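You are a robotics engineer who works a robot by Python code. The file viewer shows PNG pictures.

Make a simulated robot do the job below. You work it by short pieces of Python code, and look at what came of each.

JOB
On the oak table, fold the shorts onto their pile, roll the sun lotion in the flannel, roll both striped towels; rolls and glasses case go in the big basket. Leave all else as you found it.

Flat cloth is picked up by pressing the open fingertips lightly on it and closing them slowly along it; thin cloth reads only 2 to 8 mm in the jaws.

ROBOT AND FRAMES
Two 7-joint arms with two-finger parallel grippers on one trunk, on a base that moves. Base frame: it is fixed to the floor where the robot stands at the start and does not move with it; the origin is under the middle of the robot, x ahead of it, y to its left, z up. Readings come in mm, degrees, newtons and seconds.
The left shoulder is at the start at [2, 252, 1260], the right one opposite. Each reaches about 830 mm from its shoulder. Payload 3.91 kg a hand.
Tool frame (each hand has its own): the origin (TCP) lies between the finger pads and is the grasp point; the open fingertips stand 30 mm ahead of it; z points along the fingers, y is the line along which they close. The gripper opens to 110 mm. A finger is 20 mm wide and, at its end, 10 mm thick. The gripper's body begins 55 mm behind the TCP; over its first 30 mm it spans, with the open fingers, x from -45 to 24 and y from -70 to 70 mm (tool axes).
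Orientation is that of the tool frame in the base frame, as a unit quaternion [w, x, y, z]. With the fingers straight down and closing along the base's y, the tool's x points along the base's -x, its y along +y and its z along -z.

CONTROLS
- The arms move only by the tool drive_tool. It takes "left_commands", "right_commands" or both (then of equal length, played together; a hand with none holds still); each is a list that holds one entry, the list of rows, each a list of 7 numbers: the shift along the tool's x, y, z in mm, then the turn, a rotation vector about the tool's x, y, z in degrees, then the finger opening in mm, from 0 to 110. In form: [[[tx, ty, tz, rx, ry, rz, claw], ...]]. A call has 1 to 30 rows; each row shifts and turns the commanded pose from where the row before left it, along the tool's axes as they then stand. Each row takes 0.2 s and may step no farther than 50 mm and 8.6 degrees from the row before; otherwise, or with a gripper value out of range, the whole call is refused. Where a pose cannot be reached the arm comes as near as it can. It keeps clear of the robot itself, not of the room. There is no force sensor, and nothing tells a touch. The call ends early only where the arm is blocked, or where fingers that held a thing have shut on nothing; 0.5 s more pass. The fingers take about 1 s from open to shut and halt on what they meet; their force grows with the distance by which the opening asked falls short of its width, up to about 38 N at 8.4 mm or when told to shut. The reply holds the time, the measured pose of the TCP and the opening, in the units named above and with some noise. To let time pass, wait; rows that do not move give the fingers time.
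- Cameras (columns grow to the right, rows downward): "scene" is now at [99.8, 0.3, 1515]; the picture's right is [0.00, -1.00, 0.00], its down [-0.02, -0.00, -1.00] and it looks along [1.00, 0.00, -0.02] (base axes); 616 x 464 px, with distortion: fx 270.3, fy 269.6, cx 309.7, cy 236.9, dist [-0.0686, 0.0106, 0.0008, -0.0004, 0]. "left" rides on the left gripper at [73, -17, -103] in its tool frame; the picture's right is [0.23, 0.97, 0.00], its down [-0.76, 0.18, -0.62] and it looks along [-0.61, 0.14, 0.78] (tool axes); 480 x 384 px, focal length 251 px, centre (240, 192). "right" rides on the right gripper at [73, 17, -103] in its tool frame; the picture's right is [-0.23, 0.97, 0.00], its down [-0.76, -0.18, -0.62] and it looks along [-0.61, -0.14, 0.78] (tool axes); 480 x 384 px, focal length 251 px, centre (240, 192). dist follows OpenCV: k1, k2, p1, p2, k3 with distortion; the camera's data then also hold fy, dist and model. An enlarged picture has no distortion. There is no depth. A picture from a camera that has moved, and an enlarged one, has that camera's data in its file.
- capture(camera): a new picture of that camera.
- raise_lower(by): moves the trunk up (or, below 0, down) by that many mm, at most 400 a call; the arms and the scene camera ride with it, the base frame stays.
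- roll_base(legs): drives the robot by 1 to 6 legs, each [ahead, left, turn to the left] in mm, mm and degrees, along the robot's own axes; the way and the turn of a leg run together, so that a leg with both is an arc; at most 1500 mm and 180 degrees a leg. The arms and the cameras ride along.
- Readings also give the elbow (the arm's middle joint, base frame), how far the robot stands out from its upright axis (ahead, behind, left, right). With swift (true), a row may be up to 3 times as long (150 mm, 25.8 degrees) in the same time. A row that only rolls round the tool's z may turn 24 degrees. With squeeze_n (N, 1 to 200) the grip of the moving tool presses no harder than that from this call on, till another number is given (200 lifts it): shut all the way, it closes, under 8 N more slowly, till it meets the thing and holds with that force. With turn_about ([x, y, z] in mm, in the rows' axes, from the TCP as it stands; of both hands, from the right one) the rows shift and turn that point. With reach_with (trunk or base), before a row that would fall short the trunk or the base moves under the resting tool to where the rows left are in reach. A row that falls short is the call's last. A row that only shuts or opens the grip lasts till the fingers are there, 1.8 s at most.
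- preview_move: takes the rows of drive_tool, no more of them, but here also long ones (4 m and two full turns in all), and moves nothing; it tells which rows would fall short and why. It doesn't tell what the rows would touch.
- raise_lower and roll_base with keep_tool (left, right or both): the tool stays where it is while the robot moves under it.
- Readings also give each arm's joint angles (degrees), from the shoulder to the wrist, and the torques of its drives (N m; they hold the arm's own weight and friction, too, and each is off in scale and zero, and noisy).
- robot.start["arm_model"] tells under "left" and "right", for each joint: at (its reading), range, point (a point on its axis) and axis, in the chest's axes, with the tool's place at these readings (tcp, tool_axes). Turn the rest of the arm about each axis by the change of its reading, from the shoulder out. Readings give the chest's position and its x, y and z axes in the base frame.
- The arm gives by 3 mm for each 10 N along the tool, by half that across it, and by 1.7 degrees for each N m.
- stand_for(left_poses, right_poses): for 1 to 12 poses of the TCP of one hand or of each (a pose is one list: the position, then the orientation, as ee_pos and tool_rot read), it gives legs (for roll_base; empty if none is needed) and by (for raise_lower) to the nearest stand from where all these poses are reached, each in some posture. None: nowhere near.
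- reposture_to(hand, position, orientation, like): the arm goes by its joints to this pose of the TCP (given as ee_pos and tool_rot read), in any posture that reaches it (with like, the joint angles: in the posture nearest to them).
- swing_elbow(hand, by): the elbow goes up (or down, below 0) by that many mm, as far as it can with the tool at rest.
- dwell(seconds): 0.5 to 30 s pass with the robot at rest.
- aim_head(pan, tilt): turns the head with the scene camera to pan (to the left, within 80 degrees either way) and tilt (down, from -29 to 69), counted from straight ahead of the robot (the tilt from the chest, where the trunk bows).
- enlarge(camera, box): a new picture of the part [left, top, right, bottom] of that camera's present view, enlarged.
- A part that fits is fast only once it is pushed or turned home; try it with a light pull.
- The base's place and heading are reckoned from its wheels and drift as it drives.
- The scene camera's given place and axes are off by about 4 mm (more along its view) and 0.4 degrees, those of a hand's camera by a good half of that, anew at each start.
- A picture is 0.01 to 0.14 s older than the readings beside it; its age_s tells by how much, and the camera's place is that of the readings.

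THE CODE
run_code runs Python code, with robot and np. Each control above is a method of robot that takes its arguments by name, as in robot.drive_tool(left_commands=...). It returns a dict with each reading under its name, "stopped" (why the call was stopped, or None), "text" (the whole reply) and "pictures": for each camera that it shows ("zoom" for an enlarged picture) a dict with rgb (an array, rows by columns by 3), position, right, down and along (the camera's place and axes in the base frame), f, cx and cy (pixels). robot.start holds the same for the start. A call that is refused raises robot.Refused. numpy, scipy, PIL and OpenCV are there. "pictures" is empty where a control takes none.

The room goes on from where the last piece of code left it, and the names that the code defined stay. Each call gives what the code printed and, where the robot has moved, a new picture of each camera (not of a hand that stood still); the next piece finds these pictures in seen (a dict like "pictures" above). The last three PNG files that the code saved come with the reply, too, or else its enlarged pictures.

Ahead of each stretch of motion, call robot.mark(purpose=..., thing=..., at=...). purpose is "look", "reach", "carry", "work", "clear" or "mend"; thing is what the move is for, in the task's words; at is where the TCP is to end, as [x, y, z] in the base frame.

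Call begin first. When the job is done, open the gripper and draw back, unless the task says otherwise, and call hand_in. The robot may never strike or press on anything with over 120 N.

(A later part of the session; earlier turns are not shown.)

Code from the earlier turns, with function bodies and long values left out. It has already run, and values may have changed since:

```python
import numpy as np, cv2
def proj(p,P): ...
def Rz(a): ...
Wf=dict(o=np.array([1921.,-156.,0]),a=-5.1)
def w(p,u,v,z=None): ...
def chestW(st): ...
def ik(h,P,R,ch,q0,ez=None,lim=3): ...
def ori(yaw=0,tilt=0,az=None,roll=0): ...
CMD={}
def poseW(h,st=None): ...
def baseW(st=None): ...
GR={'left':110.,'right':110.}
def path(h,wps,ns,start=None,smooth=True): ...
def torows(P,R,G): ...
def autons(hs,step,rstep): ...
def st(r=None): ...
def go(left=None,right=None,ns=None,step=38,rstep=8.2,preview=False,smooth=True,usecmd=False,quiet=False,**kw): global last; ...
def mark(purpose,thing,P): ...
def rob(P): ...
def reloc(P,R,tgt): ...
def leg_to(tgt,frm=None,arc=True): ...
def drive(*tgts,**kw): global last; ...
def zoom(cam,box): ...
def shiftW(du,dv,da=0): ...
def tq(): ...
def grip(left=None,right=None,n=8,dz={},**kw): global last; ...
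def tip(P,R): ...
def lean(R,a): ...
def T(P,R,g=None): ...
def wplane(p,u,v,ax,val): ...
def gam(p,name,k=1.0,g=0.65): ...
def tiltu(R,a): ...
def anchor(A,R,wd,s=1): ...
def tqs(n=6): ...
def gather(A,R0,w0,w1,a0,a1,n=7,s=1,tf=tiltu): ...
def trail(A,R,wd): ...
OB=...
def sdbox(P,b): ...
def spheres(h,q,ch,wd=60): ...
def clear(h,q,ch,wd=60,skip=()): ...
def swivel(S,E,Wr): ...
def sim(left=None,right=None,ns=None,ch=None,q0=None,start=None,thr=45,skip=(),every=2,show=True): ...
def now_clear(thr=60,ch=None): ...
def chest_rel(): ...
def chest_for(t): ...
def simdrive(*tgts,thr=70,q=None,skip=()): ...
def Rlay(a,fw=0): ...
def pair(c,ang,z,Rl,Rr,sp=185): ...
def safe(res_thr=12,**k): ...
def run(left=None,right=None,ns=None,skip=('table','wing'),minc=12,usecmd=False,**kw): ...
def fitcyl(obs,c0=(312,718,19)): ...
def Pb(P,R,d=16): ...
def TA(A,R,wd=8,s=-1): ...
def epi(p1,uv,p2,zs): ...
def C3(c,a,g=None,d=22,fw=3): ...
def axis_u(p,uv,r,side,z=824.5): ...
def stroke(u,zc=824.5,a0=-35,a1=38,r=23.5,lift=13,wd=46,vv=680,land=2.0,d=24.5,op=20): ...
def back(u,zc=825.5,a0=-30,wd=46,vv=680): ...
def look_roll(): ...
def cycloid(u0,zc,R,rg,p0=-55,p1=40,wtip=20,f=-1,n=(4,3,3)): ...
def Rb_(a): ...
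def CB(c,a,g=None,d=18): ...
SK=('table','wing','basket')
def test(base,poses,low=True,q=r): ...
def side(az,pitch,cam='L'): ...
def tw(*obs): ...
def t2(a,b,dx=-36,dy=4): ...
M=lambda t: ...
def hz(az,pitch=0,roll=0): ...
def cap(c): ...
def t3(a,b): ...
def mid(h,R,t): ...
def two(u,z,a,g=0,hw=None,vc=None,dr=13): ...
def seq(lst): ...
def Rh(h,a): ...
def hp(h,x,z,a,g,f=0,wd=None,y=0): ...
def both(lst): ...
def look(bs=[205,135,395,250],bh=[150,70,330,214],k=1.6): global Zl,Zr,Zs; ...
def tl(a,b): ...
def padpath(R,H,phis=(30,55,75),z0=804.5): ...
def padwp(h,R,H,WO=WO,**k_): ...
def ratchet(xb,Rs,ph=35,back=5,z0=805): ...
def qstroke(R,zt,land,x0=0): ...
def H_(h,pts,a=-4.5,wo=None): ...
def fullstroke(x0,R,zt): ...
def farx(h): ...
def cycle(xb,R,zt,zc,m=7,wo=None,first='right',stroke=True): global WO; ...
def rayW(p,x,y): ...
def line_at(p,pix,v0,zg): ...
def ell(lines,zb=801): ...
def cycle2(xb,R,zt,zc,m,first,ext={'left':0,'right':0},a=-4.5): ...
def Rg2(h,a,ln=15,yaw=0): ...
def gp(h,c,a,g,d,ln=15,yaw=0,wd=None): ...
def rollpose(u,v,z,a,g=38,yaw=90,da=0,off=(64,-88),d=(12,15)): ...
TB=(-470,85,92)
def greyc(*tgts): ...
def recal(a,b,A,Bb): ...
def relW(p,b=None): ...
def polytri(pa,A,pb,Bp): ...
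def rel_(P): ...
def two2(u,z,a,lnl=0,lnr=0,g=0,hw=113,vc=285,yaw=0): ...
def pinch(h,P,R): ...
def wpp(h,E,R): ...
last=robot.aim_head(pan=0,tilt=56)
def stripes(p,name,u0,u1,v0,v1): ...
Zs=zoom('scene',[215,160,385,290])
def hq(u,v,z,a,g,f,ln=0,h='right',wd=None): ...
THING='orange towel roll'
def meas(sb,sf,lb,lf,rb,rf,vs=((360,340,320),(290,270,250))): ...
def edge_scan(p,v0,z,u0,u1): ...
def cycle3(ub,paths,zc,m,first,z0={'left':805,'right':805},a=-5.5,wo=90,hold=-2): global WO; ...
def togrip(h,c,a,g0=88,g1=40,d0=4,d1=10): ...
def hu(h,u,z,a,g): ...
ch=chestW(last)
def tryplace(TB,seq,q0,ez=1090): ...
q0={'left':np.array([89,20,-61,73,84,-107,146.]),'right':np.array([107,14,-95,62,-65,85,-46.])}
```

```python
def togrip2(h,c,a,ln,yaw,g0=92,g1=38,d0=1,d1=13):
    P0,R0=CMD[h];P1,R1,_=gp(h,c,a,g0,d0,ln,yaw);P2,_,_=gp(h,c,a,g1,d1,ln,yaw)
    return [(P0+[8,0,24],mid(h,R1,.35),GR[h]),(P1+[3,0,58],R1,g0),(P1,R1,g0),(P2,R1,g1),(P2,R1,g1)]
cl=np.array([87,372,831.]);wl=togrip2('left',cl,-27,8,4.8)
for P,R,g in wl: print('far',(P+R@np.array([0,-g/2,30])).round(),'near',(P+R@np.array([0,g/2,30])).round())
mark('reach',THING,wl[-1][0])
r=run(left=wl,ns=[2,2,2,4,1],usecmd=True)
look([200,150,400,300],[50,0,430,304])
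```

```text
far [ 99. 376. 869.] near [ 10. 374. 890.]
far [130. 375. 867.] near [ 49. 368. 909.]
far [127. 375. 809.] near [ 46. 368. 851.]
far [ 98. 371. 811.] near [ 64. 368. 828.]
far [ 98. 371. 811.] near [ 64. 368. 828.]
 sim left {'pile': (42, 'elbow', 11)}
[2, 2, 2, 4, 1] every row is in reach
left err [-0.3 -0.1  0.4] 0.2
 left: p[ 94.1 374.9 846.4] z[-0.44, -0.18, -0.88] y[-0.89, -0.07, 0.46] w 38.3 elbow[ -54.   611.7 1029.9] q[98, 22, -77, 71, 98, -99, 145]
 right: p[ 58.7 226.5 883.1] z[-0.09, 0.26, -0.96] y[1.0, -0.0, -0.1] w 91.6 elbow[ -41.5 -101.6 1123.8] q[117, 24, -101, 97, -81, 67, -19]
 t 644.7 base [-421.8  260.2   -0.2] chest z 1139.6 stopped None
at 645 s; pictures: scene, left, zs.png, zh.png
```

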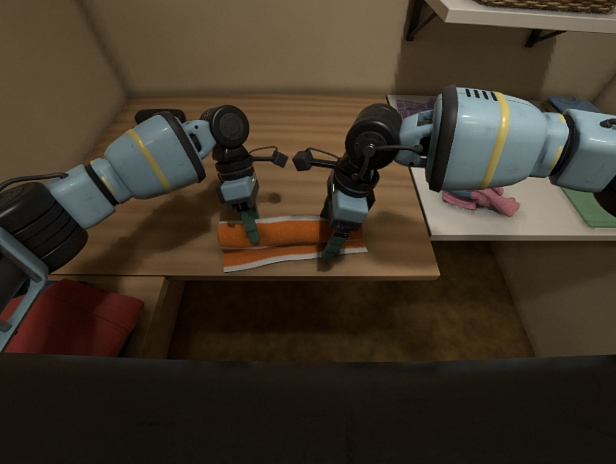

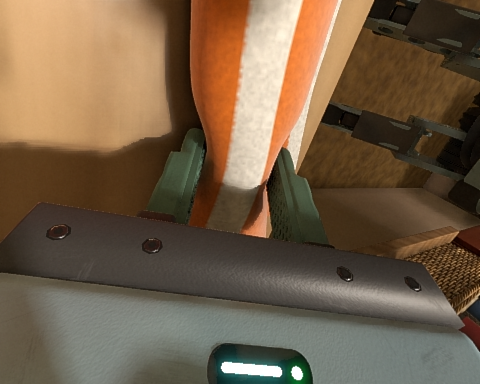

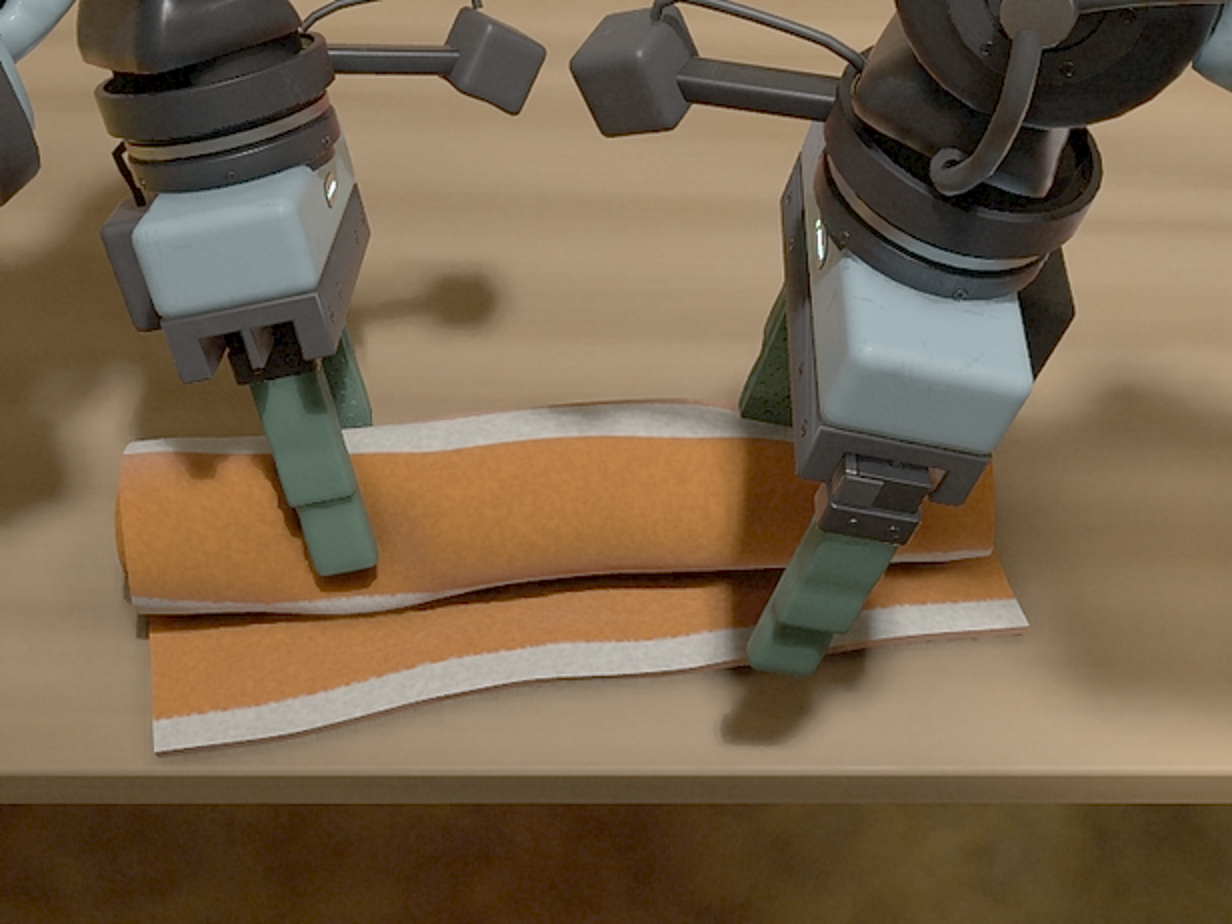

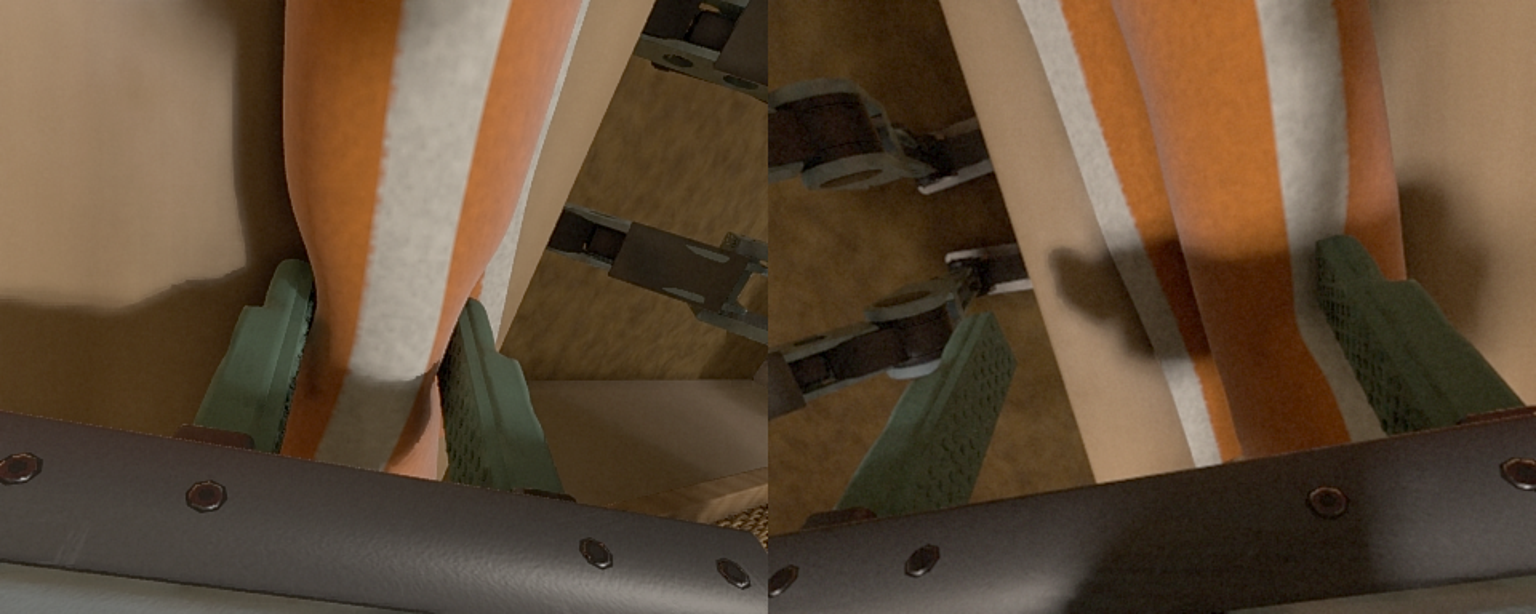

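```python
cr=np.array([99.5,220.5,831.]);wr=togrip2('right',cr,-23,18,4.8,d1=14)
camL=CMD['left'][0]+CMD['left'][1]@np.array([80,-17,-108])
for P,R,g in wr: print('far',(P+R@np.array([0,g/2,30])).round(),'near',(P+R@np.array([0,-g/2,30])).round(),'cam gap',(P+R@np.array([80,17,-108])-camL).round())
mark('reach',THING,wr[-1][0])
r=run(right=wr,ns=[2,2,2,4,1],usecmd=True)
look([200,150,400,300],[50,0,430,304])
```

```text
far [106. 235. 869.] near [ 16. 233. 888.] cam gap [-61. -42.  83.]
far [144. 224. 870.] near [ 60. 217. 906.] cam gap [  7. -56.  82.]
far [141. 224. 812.] near [ 57. 217. 848.] cam gap [  4. -56.  24.]
far [111. 226. 811.] near [ 77. 223. 826.] cam gap [ -1. -53.  12.]
far [111. 226. 811.] near [ 77. 223. 826.] cam gap [ -1. -53.  12.]
 sim right {}
[2, 2, 2, 4, 1] every row is in reach
right err [-0.7  0.2  1. ] 0.2
 left: p[ 93.9 374.9 846.3] z[-0.44, -0.18, -0.88] y[-0.89, -0.07, 0.46] w 38.3 elbow[ -54.   611.7 1029.9] q[98, 22, -77, 71, 98, -99, 145]
 right: p[105.2 216.3 846. ] z[-0.4, 0.27, -0.88] y[0.92, 0.08, -0.39] w 38.6 elbow[ -32.5  -50.1 1074.9] q[108, 15, -96, 65, -66, 82, -45]
 t 647.0 base [-421.8  260.2   -0.2] chest z 1139.6 stopped None
at 647 s; pictures: scene, right, zs.png, zh.png
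```

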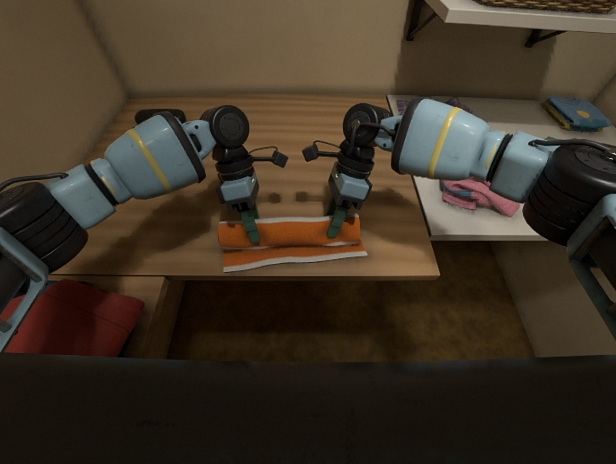

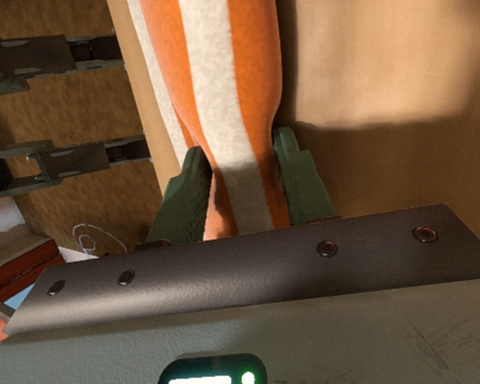

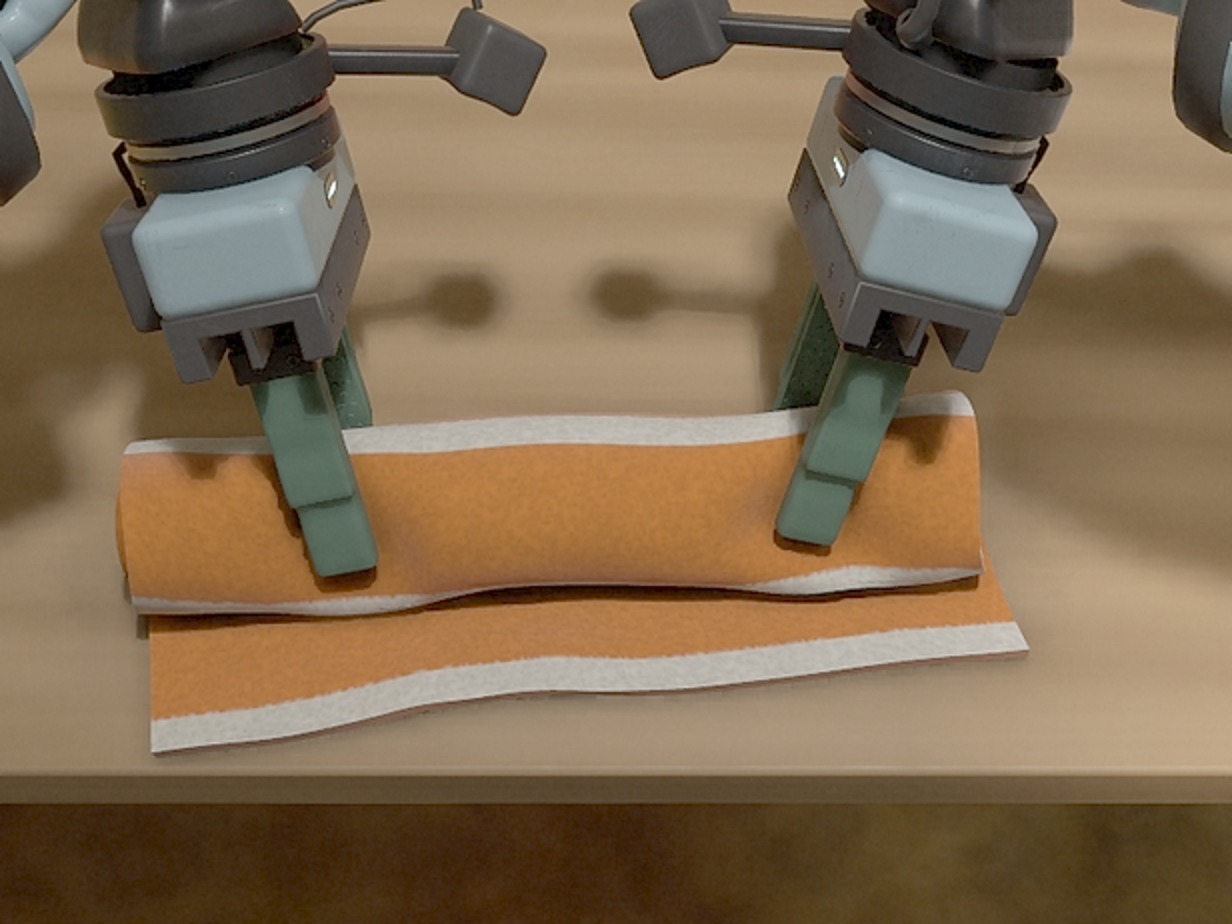

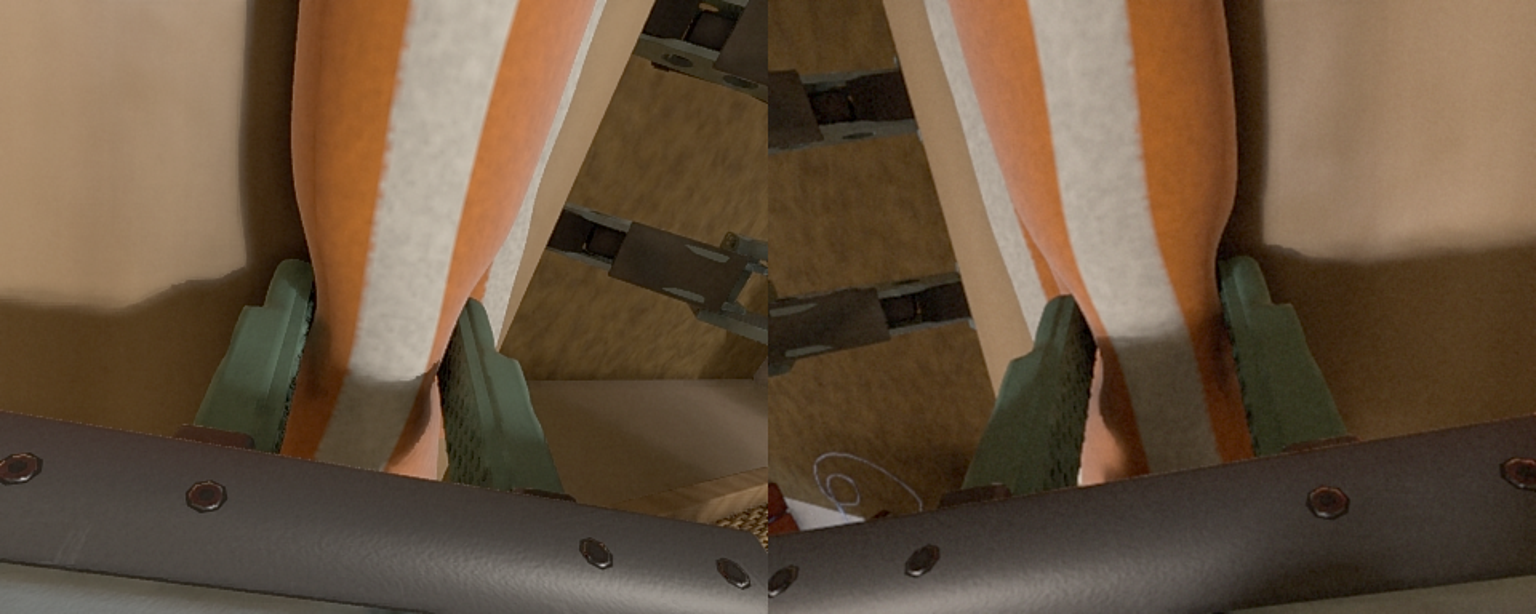

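```python
OFF=(76,-76);DD=(13,14)
def rp(u,v,z,a,g=33,yaw=90,da=0): return rollpose(u,v,z,a,g,yaw=yaw,da=da,off=OFF,d=DD)
c0=(cl+cr)/2
A=rp(c0[0],c0[1],831,-23,33,4.8,-4);B=rp(c0[0]+3,c0[1],875,-8,33,4,-3)
C=[(*reloc(P,R,TB),g) for P,R,g in rp(-530,610,1020,15,33,92)]
print([ (a[0]-CMD[h][0]).round(1) for a,h in zip(A,('left','right'))],C[0][0].round(),C[1][0].round())
mark('carry',THING,(C[0][0]+C[1][0])/2)
r=run(left=[A[0],B[0],C[0]],right=[A[1],B[1],C[1]],ns=[2,3,6],usecmd=True)
simdrive((-370,65,13),(-405,45,52),TB,thr=90);greyc((-370,65,13),(-405,45,52),TB)
look([200,100,400,250],[50,0,430,304])
```

```text
[array([-0.1, -0. ,  0. ]), array([0.1, 0. , 0. ])] [ 101.  378. 1036.] [ 101.  219. 1035.]
Traceback (most recent call last):
  File "code315", line 7, in <module>
    mark('carry',THING,(C[0][0]+C[1][0])/2)
    ~~~~^^^^^^^^^^^^^^^^^^^^^^^^^^^^^^^^^^^
  File "code17", line 58, in mark
    def mark(purpose,thing,P): robot.mark(purpose=purpose,thing=thing,at=[float(x) for x in B(P)])
                                                                                            ~^^^
TypeError: 'list' object is not callable
at 647 s; pictures: none, as the robot has not moved
```

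```python
w1_,w2_,w3_=A,B,C
def B(P): return Rz(Wf['a'])@np.array(P,float)+Wf['o']
mark('carry',THING,(w3_[0][0]+w3_[1][0])/2)
r=run(left=[w1_[0],w2_[0],w3_[0]],right=[w1_[1],w2_[1],w3_[1]],ns=[2,3,6],usecmd=True)
simdrive((-370,65,13),(-405,45,52),TB,thr=90);greyc((-370,65,13),(-405,45,52),TB)
look([200,100,400,250],[50,0,430,304])
```

```text
sim left {}
 sim right {}
[2, 3, 6] every row is in reach
left err [-0.8  0.1  0.3] 0.3
right err [-0.2  0.6  0.2] 0.4
 left: p[ 100.3  378.4 1036.6] z[0.25, -0.14, -0.96] y[-0.97, 0.0, -0.26] w 33.6 elbow[ -65.8  675.2 1124.9] q[114, 34, -71, 106, 81, -95, 159]
 right: p[ 100.6  219.6 1034.9] z[0.24, 0.31, -0.92] y[0.97, -0.01, 0.25] w 33.3 elbow[ -60.6 -126.2 1205.9] q[132, 29, -95, 103, -86, 68, -17]
 t 650.1 base [-421.9  260.2   -0.2] chest z 1139.7 stopped None
{('left', 'shelf'): (22, 'elbow', [-394.0, 55.0, 38.0]), ('left', 'teapot'): (73, 'elbow', [-439.0, 74.0, 75.0]), ('left', 'cab'): (80, 'fore', [-470.0, 85.0, 92.0]), ('right', 'shelf'): (61, 'body', [-470.0, 85.0, 92.0])}
grey (44, [-397.0, 53.0, 41.0])
at 650 s; pictures: scene, right, left, zs.png, zh.png
```

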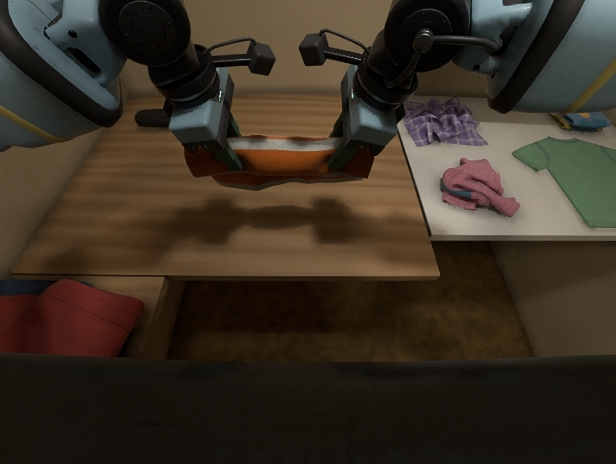

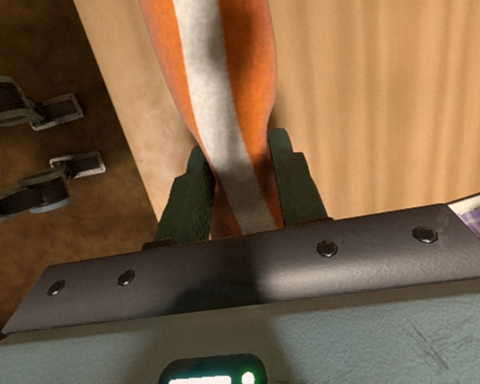

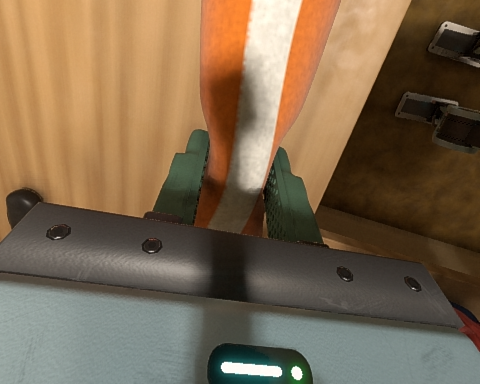

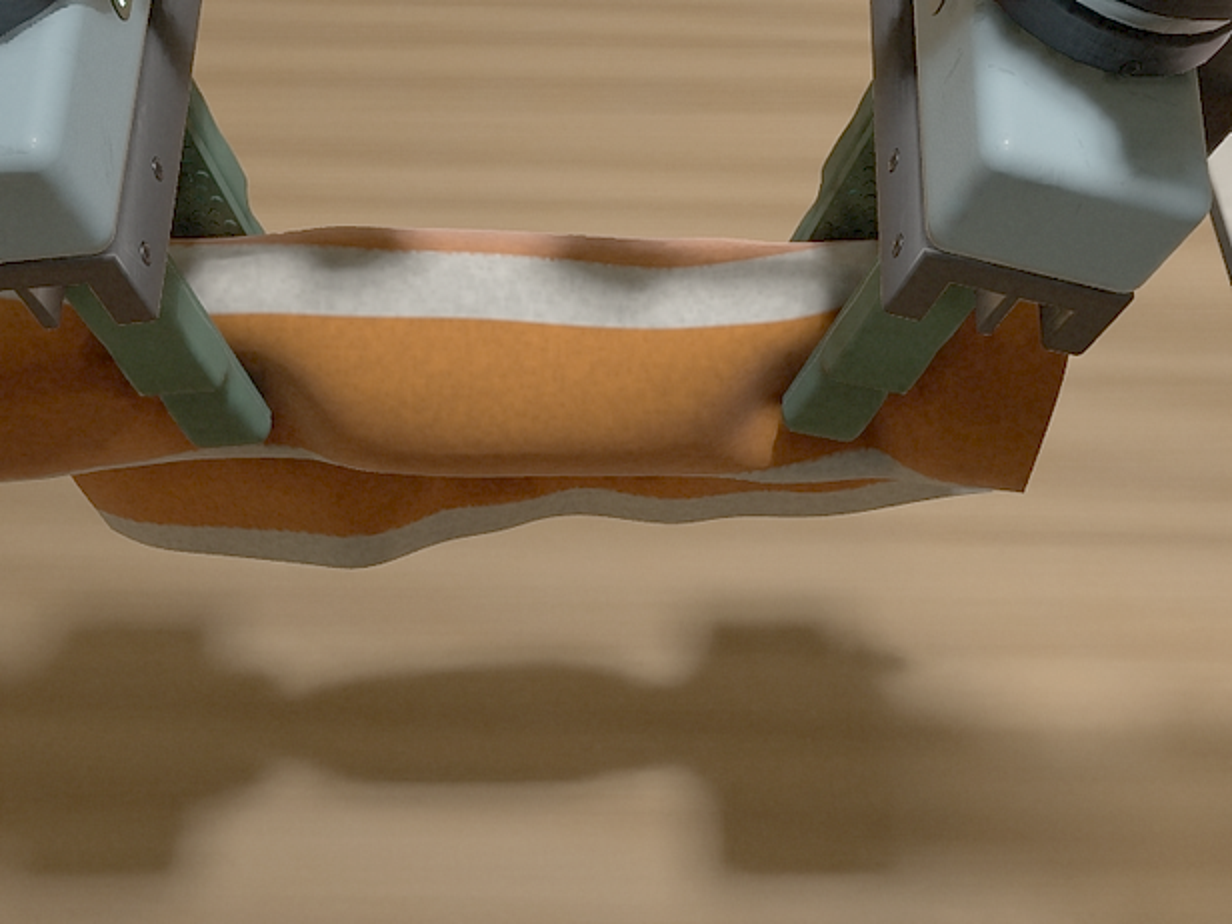

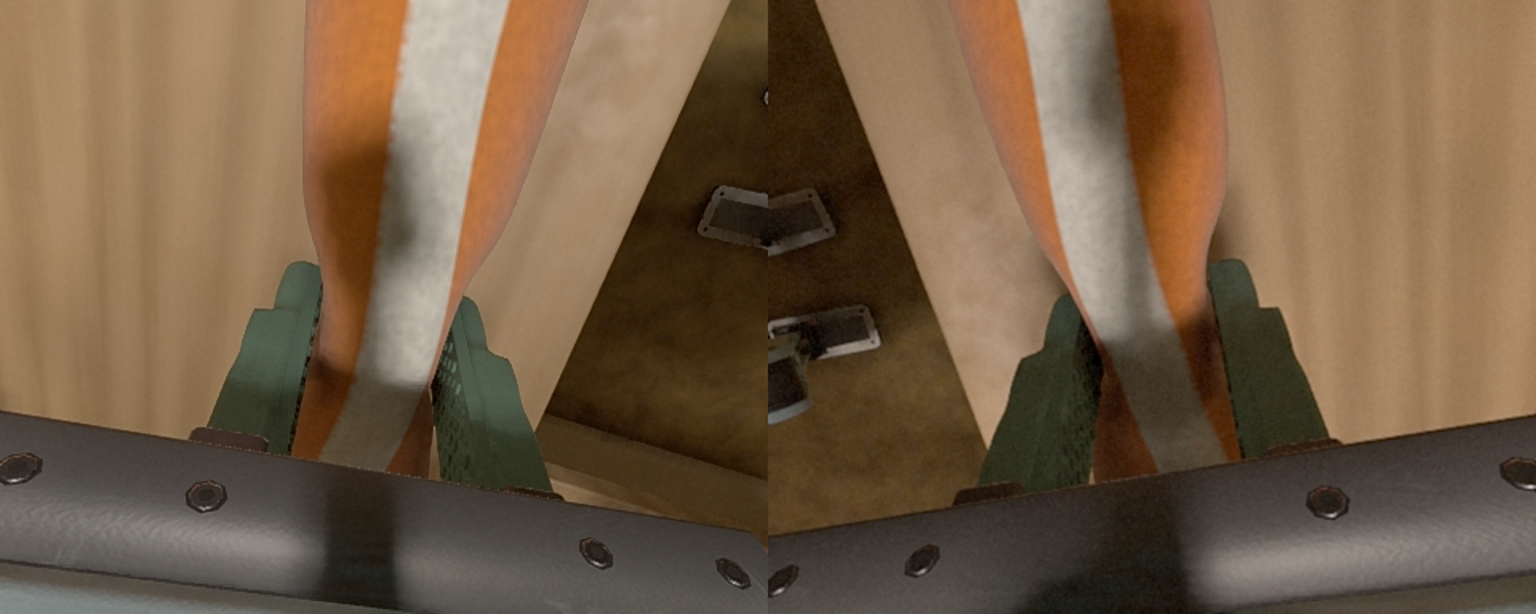

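```python
ch=chestW(last)
for ez in(1100,1085,1070):
    q,e,E,Wr=ik('left',*CMD['left'],ch,np.array(last['left_joint angles']),ez=ez,lim=1);print(ez,q.round(),round(e,2),E.round())
    simdrive((-370,65,13),(-405,45,52),TB,thr=90,q={'left':q})
```

```text
1100 [ 109.   32.  -64.  106.   77. -100.  158.] 0.0 [ -62.  666. 1100.]
{('left', 'shelf'): (36, 'elbow', [-394.0, 55.0, 38.0]), ('left', 'teapot'): (65, 'elbow', [-439.0, 74.0, 75.0]), ('left', 'cab'): (86, 'fore', [-470.0, 85.0, 92.0]), ('right', 'shelf'): (61, 'body', [-470.0, 85.0, 92.0])}
1085 [ 106.   31.  -60.  106.   75. -103.  157.] 0.0 [ -61.  660. 1085.]
{('left', 'shelf'): (48, 'elbow', [-394.0, 55.0, 38.0]), ('left', 'teapot'): (64, 'elbow', [-444.0, 76.0, 78.0]), ('right', 'shelf'): (61, 'body', [-470.0, 85.0, 92.0])}
1070 [ 103.   29.  -56.  106.   72. -106.  156.] 0.0 [ -60.  652. 1070.]
{('left', 'shelf'): (49, 'body', [-444.0, 76.0, 78.0]), ('left', 'basket'): (80, 'elbow', [-392.0, 56.0, 35.0]), ('left', 'teapot'): (64, 'elbow', [-444.0, 76.0, 78.0]), ('left', 'rimF'): (80, 'elbow', [-392.0, 56.0, 35.0]), ('left', 'rimR'): (80, 'elbow', [-392.0, 56.0, 35.0]), ('left', 'rimL'): (85, 'elbow', [-434.0, 71.0, 72.0]), ('right', 'shelf'): (61, 'body', [-470.0, 85.0, 92.0])}
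at 650 s; pictures: none, as the robot has not moved
```

```python
mark('carry',THING,(-530,610,1035))
last=robot.swing_elbow(hand='left',by=-40);st()
simdrive((-370,65,13),(-405,45,52),TB,thr=70)
drive((-370,65,13),(-405,45,52),TB)
for h in('left','right'): CMD[h]=poseW(h)
S=cap('scene');gam(S,'/tmp/a.png',2.0,0.55)
for P in [(0,557,801),(-738,557,801),(-737,568,912),(-320,568,912),(-320,910,912),(-737,910,912)]: print(P,np.round(proj(S,P),1))
```

```text
left: p[ 101.   378.6 1036.5] z[0.25, -0.14, -0.96] y[-0.97, 0.0, -0.25] w 33.6 elbow[ -61.4  665.5 1096.1] q[108, 32, -63, 106, 77, -101, 158]
 right: p[ 100.6  219.6 1034.9] z[0.24, 0.31, -0.92] y[0.97, -0.01, 0.25] w 33.3 elbow[ -60.4 -126.3 1205. ] q[132, 29, -95, 103, -86, 68, -17]
 t 651.1 base [-421.8  260.2   -0.2] chest z 1138.5 stopped None
{('left', 'shelf'): (39, 'elbow', [-394.0, 55.0, 38.0]), ('left', 'teapot'): (64, 'elbow', [-439.0, 74.0, 75.0]), ('right', 'shelf'): (62, 'body', [-470.0, 85.0, 92.0])}
legs [[29.8, -200.2, 13.2], [-41.1, 2.0, 39.0], [18.3, 75.7, 40.0]] took 6.3
 left: p[-594.6  609.8 1036.6] z[0.13, 0.26, -0.96] y[0.01, -0.97, -0.26] w 33.3 elbow[-879.   444.4 1097. ] q[108, 32, -63, 106, 77, -101, 158]
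 right: p[-436.   612.5 1034.9] z[-0.31, 0.24, -0.92] y[-0.01, 0.97, 0.25] w 33.1 elbow[ -88.   456.1 1204.9] q[132, 29, -95, 103, -86, 68, -17]
 t 657.4 base [-473.5   89.7   91.1] chest z 1138.6 stopped None
(0, 557, 801) [[-325.4  226.3]]
(-738, 557, 801) [[-1759.5   229.1]]
(-737, 568, 912) [[-3725.7    90.5]]
(-320, 568, 912) [[-1308.3   157. ]]
(-320, 910, 912) [[-395.5   92.4]]
(-737, 910, 912) [[-902.1   40.2]]
at 657 s; pictures: scene, right, left, a.png
```

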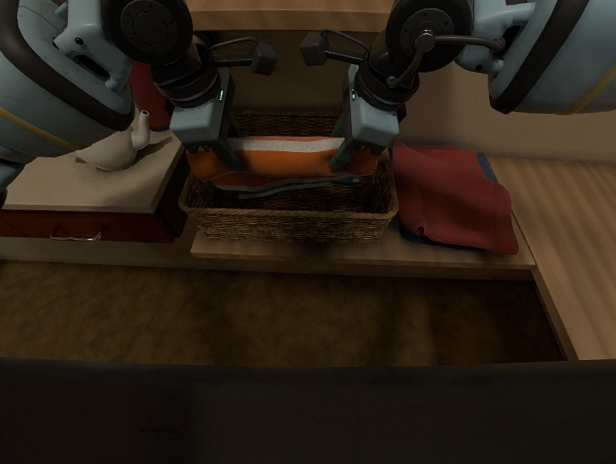

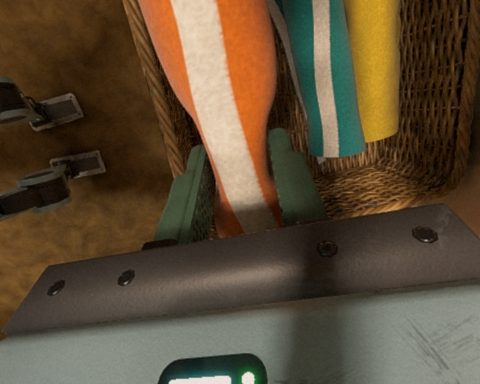

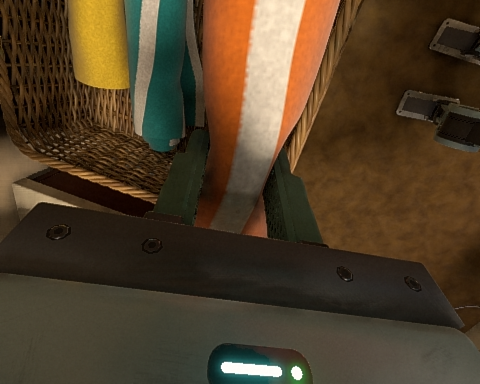

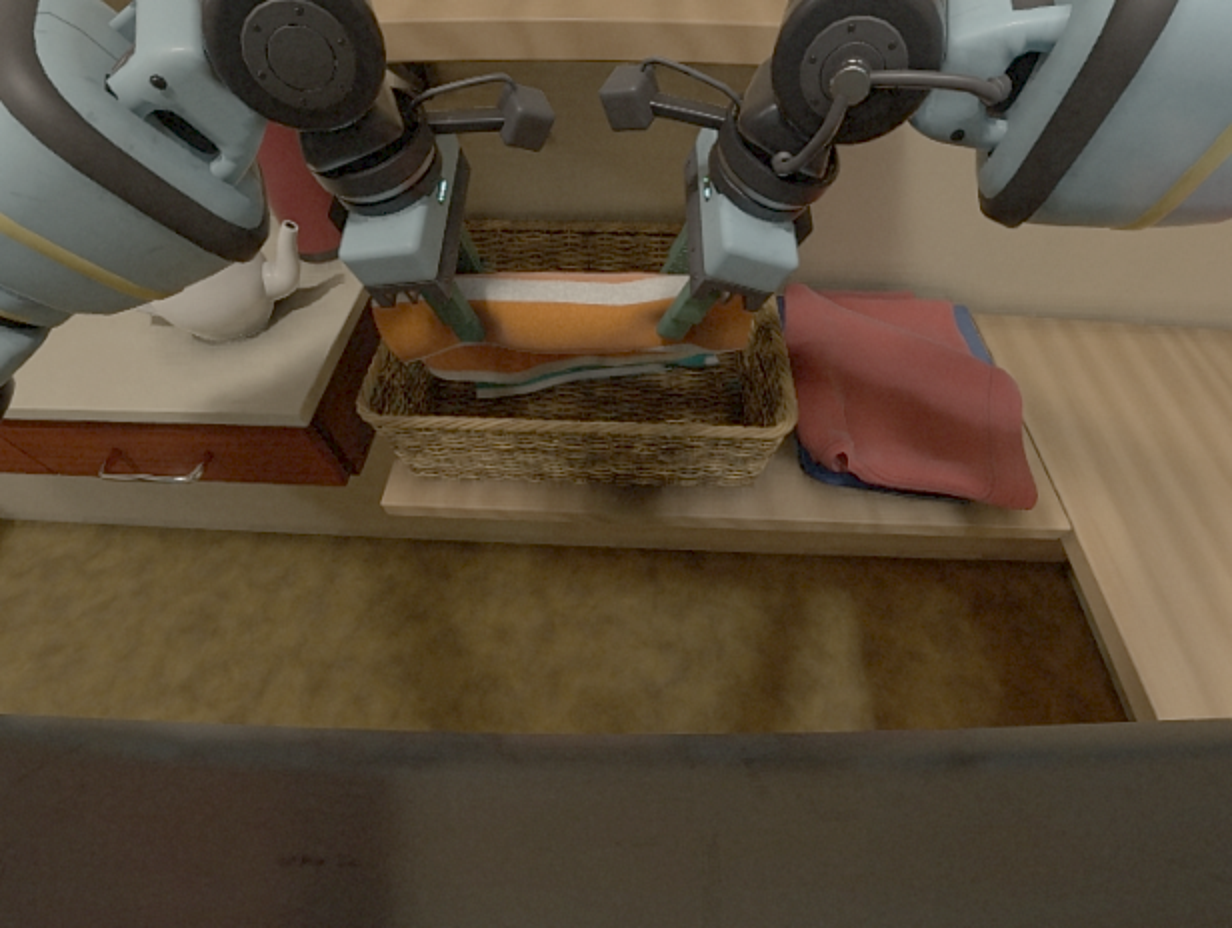

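```python
Za=zoom('scene',[165,190,265,265]);Zb=zoom('scene',[470,220,570,295]);Zc=zoom('scene',[170,150,410,260])
gam(Za,'/tmp/a.png',1.5,0.55);gam(Zb,'/tmp/b.png',1.5,0.55);gam(Zc,'/tmp/c.png',2.0,0.5)
print(Za['rgb'].shape,Zc['rgb'].shape, w(S,191,252.5,801).round(),w(S,536,265,801).round())
```

```text
(462, 616, 3) (462, 616, 3) [-728.  564.  801.] [  7. 542. 801.]
at 660 s; pictures: a.png, b.png, c.png
```

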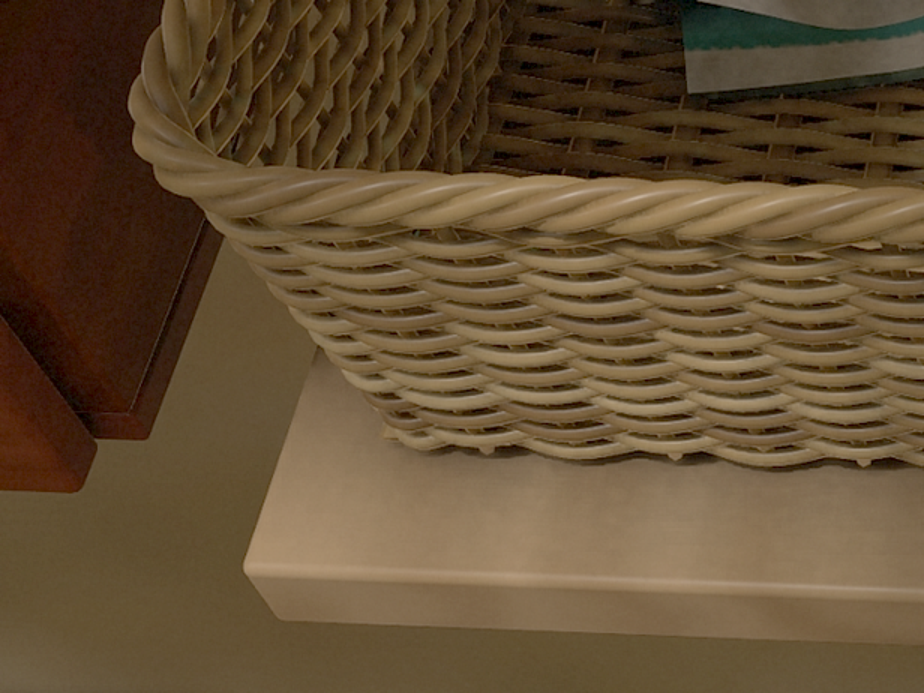

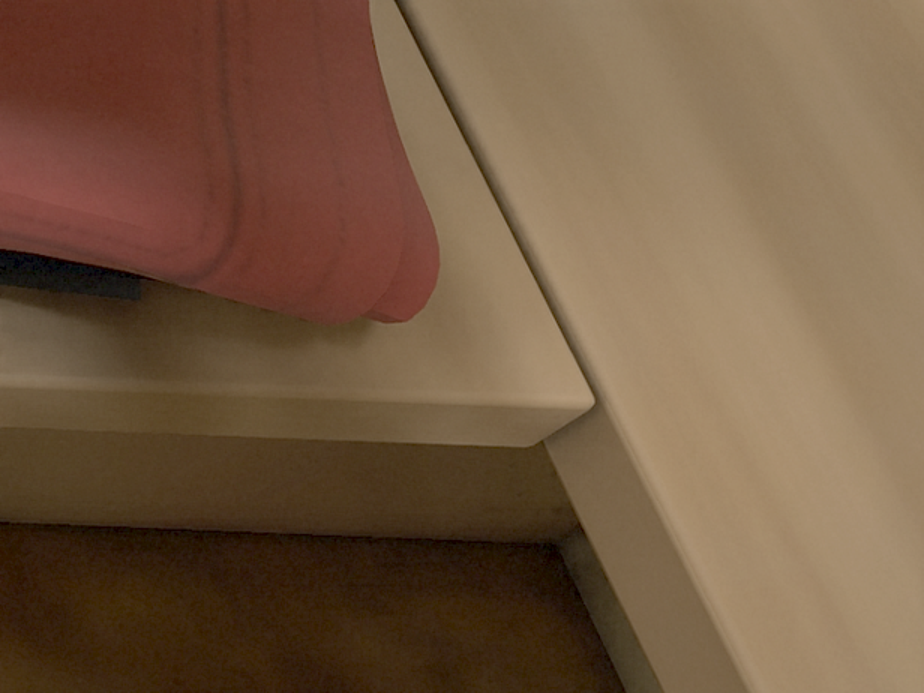

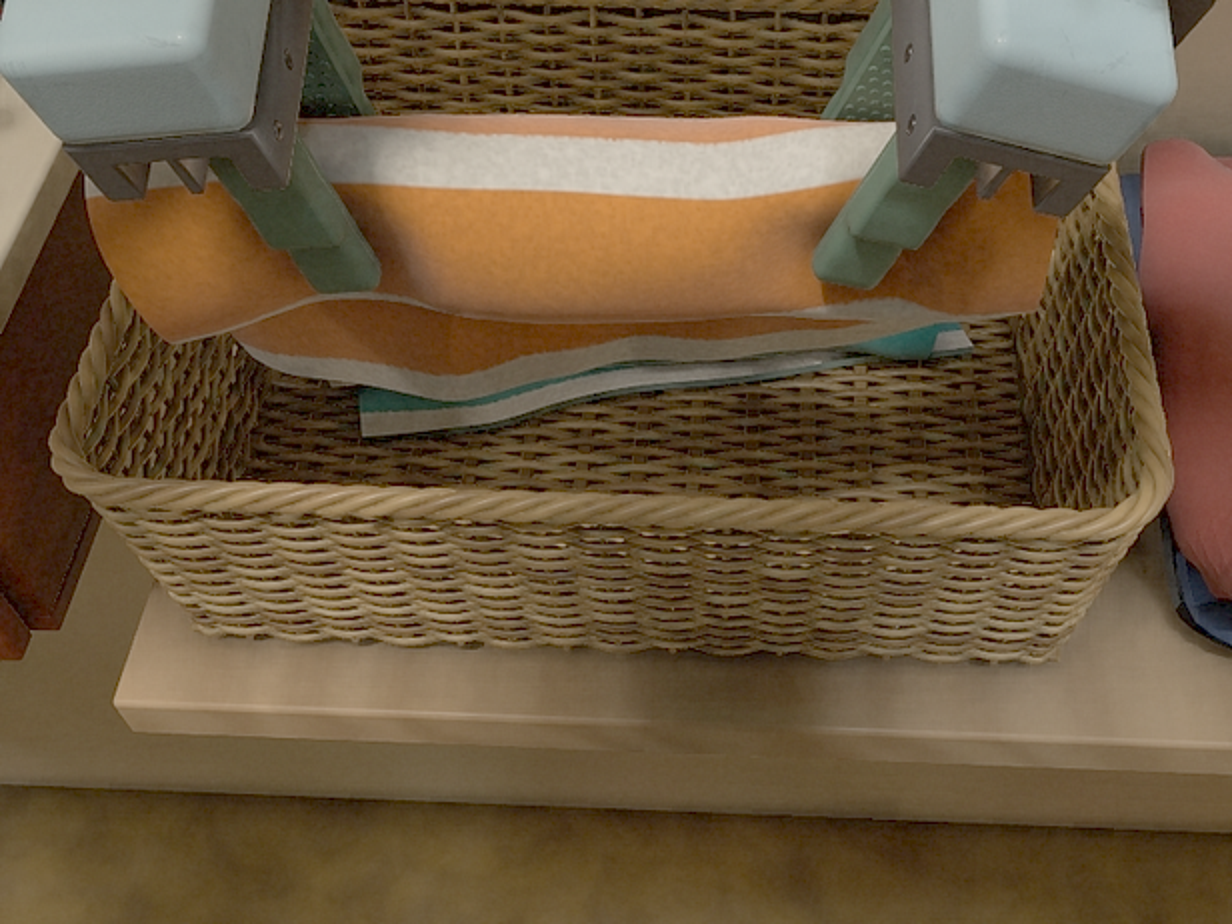

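```python
a_=w(Za,243/1.5,568/1.5,801);b_=w(Zb,597/1.5,405/1.5,801);print(a_.round(1),b_.round(1))
recal(a_,b_,(-738,557),(0,557));st()
for p,z in [((250,487),912),((640,497),912),((1030,508),912),((640,528),903),((362,435),808),((520,420),808),((750,380),808),((972,350),808),((255,400),806),((1020,400),806),((640,657),801)]:
    print(p,w(Zc,p[0]/2,p[1]/2,z).round())
L_=cap('left');R_=cap('right')
for n,pic,ps in(('L',L_,[(127,10),(130,80),(135,130),(186,60),(186,130),(163,150),(205,125)]),('R',R_,[(346,20),(358,100),(366,150),(285,20),(300,100),(312,155)])):
    for p in ps: print(n,p,w(pic,*p,840).round())
gam({'rgb':np.hstack([L_['rgb'],R_['rgb']])},'/tmp/a.png',1.6,0.6)
```

```text
[-730.2  565.8  801. ] [  7.2 543.2 801. ]
shift [ -9.7 -13.5] -1.75 len 737.7 738.0
 left: p[-603.6  605.2 1036.6] z[0.13, 0.26, -0.96] y[0.04, -0.97, -0.26] w 33.3 elbow[-882.8  431.1 1097. ] q[108, 32, -63, 106, 77, -101, 158]
 right: p[-445.2  612.7 1034.9] z[-0.32, 0.23, -0.92] y[-0.04, 0.97, 0.25] w 33.1 elbow[ -92.6  467.  1204.9] q[132, 29, -95, 103, -86, 68, -17]
 t 657.4 base [-466.7   89.    92.9] chest z 1138.6 stopped None
(250, 487) [-655.  585.  912.]
(640, 497) [-514.  587.  912.]
(1030, 508) [-374.  588.  912.]
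(640, 528) [-514.  580.  903.]
(362, 435) [-660.  704.  808.]
(520, 420) [-586.  717.  808.]
(750, 380) [-478.  748.  808.]
(972, 350) [-368.  773.  808.]
(255, 400) [-717.  726.  806.]
(1020, 400) [-347.  742.  806.]
(640, 657) [-519.  590.  801.]
L (127, 10) [-552.  802.  840.]
L (130, 80) [-625.  795.  840.]
L (135, 130) [-688.  784.  840.]
L (186, 60) [-582.  725.  840.]
L (186, 130) [-663.  711.  840.]
L (163, 150) [-703.  740.  840.]
L (205, 125) [-648.  687.  840.]
R (346, 20) [-551.  797.  840.]
R (358, 100) [-459.  810.  840.]
R (366, 150) [-391.  820.  840.]
R (285, 20) [-561.  722.  840.]
R (300, 100) [-473.  731.  840.]
R (312, 155) [-401.  741.  840.]
at 660 s; pictures: a.png
```

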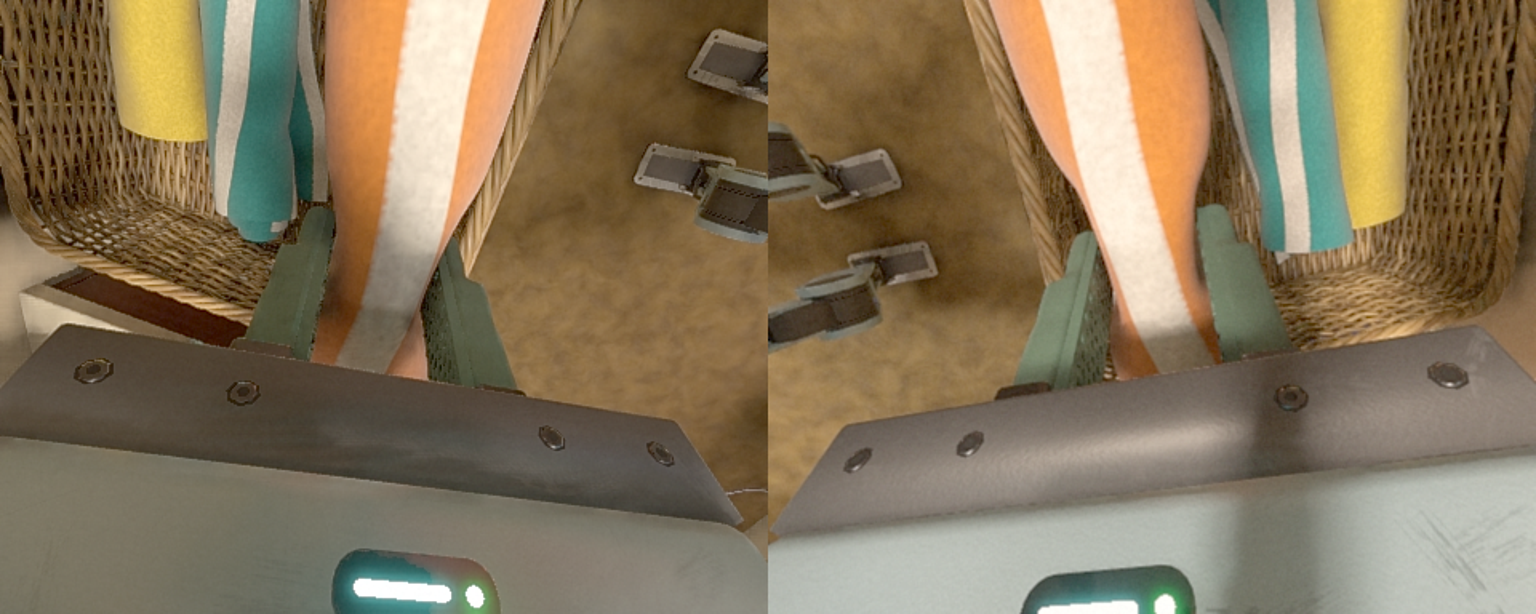

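```python
seq=[(-527,630,955,17,92,-5),(-528,642,905,18,92.5,-7),(-528,658,879,19,94,-8),(-528,678,856,20,95.5,-9),(-528,691,840,21,96.5,-8)]
ps=[rp(u,v,z,a,33,yaw,da) for u,v,z,a,yaw,da in seq]
WL=[p[0] for p in ps];WR=[p[1] for p in ps];NS=[3,2,2,2,2]
ch=chestW(last)
for h,wps in(('left',WL),('right',WR)):
    q=np.array(last[h+'_joint angles']);P,R,G=path(h,wps,NS)
    for i in range(1,len(P)):
        q,e,E,Wr=ik(h,P[i],R[i],ch,q,lim=1)
        print(h,i,P[i].round(),q.round(),{n:(round(x[0]),x[1]) for n,x in clear(h,q,ch,33,SK).items() if x[0]<35})
for (Pl,Rl,_),(Pr,Rr,_) in ps: print(np.linalg.norm(Pl+Rl@[80,-17,-108]-Pr-Rr@[80,17,-108]).round())
print(w(Zc,465/2,402/2,935).round(),w(Zc,465/2,402/2,950).round(),w(Zc,860/2,345/2,950).round())
```

```text
left 1 [-604.  612. 1016.] [107.  32. -64. 105.  76. -99. 156.] {}
left 2 [-605.  618.  994.] [105.  32. -65. 103.  74. -97. 155.] {}
left 3 [-605.  624.  971.] [103.  31. -66. 102.  73. -95. 153.] {}
left 4 [-606.  629.  945.] [101.  31. -68. 100.  71. -93. 152.] {}
left 5 [-606.  635.  922.] [ 99.  31. -69.  98.  70. -91. 151.] {}
left 6 [-606.  642.  907.] [ 98.  30. -69.  96.  68. -89. 151.] {'rimF': (32, 'body')}
left 7 [-606.  649.  896.] [ 97.  30. -70.  94.  67. -88. 150.] {'rimF': (21, 'body')}
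left 8 [-606.  659.  883.] [ 96.  29. -71.  91.  66. -87. 149.] {'rimF': (10, 'body')}
left 9 [-606.  667.  873.] [ 96.  28. -71.  89.  65. -85. 149.] {'rimF': (10, 'body')}
left 10 [-606.  674.  864.] [ 95.  27. -71.  87.  64. -84. 148.] {'rimF': (15, 'body')}
left 11 [-605.  678.  856.] [ 95.  27. -72.  86.  62. -82. 149.] {'rimF': (18, 'body')}
right 1 [-445.  618. 1014.] [131.  29. -96. 103. -89.  66. -16.] {}
right 2 [-446.  623.  992.] [129.  29. -98. 103. -92.  64. -16.] {}
right 3 [-446.  628.  970.] [127.  28. -99. 103. -95.  62. -15.] {}
right 4 [-447.  634.  943.] [ 124.   28. -101.  102.  -98.   59.  -15.] {}
right 5 [-447.  641.  919.] [ 122.   27. -102.  100. -101.   57.  -16.] {'rimF': (29, 'body')}
right 6 [-447.  649.  905.] [ 120.   27. -103.   98. -102.   55.  -18.] {'rimF': (14, 'body')}
right 7 [-447.  659.  893.] [ 119.   26. -103.   95. -102.   54.  -20.] {'rimF': (9, 'body')}
right 8 [-447.  670.  881.] [ 118.   25. -104.   92. -102.   52.  -23.] {'rimF': (12, 'body'), 'rimR': (33, 'body')}
right 9 [-447.  681.  870.] [ 116.   24. -104.   89. -102.   51.  -26.] {'rimF': (18, 'body'), 'rimR': (26, 'body')}
right 10 [-447.  689.  861.] [ 115.   24. -104.   87. -102.   50.  -28.] {'rimF': (24, 'body'), 'rimR': (23, 'body')}
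right 11 [-447.  695.  854.] [ 114.   23. -104.   85. -102.   49.  -30.] {'rimF': (24, 'body'), 'rimR': (22, 'body')}
55.0
56.0
57.0
58.0
57.0
[-577.  608.  935.] [-572.  594.  950.] [-438.  628.  950.]
at 660 s; pictures: none, as the robot has not moved
```

```python
seq=[(-527,636,972,16,92,-4),(-528,644,906,16,92.5,-5),(-528,660,880,17,94,-7),(-528,679,857,19,95.5,-8),(-528,691,840,21,96.5,-8)]
ps=[rp(u,v,z,a,33,yaw,da) for u,v,z,a,yaw,da in seq]
WL=[p[0] for p in ps];WR=[p[1] for p in ps]
mark('carry',THING,(WL[-1][0]+WR[-1][0])/2)
r=run(left=WL,right=WR,ns=[3,3,2,2,2],skip=SK,minc=7,usecmd=True)
look([190,140,400,260],[0,0,480,384],k=1.25)
```

```text
sim left {'shelf': (43, 'wrist', 4), 'rimF': (11, 'body', 10)}
 sim right {'rimF': (13, 'body', 8), 'rimR': (22, 'body', 12)}
[3, 3, 2, 2, 2] every row is in reach
left err [ 0.1 -1.2  2.8] 0.1
right err [-1.6 -1.   3.7] 0.4
 left: p[-605.3  677.1  859.2] z[0.11, 0.24, -0.96] y[0.11, -0.97, -0.23] w 33.6 elbow[-854.5  426.  1017. ] q[94, 27, -71, 87, 62, -83, 148]
 right: p[-448.5  693.8  857.9] z[-0.35, 0.3, -0.89] y[-0.1, 0.93, 0.36] w 33.3 elbow[-125.   486.7 1103.8] q[114, 23, -103, 85, -102, 49, -30]
 t 662.8 base [-466.9   89.    92.9] chest z 1138.1 stopped None
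at 663 s; pictures: scene, right, left, zs.png, zh.png
```

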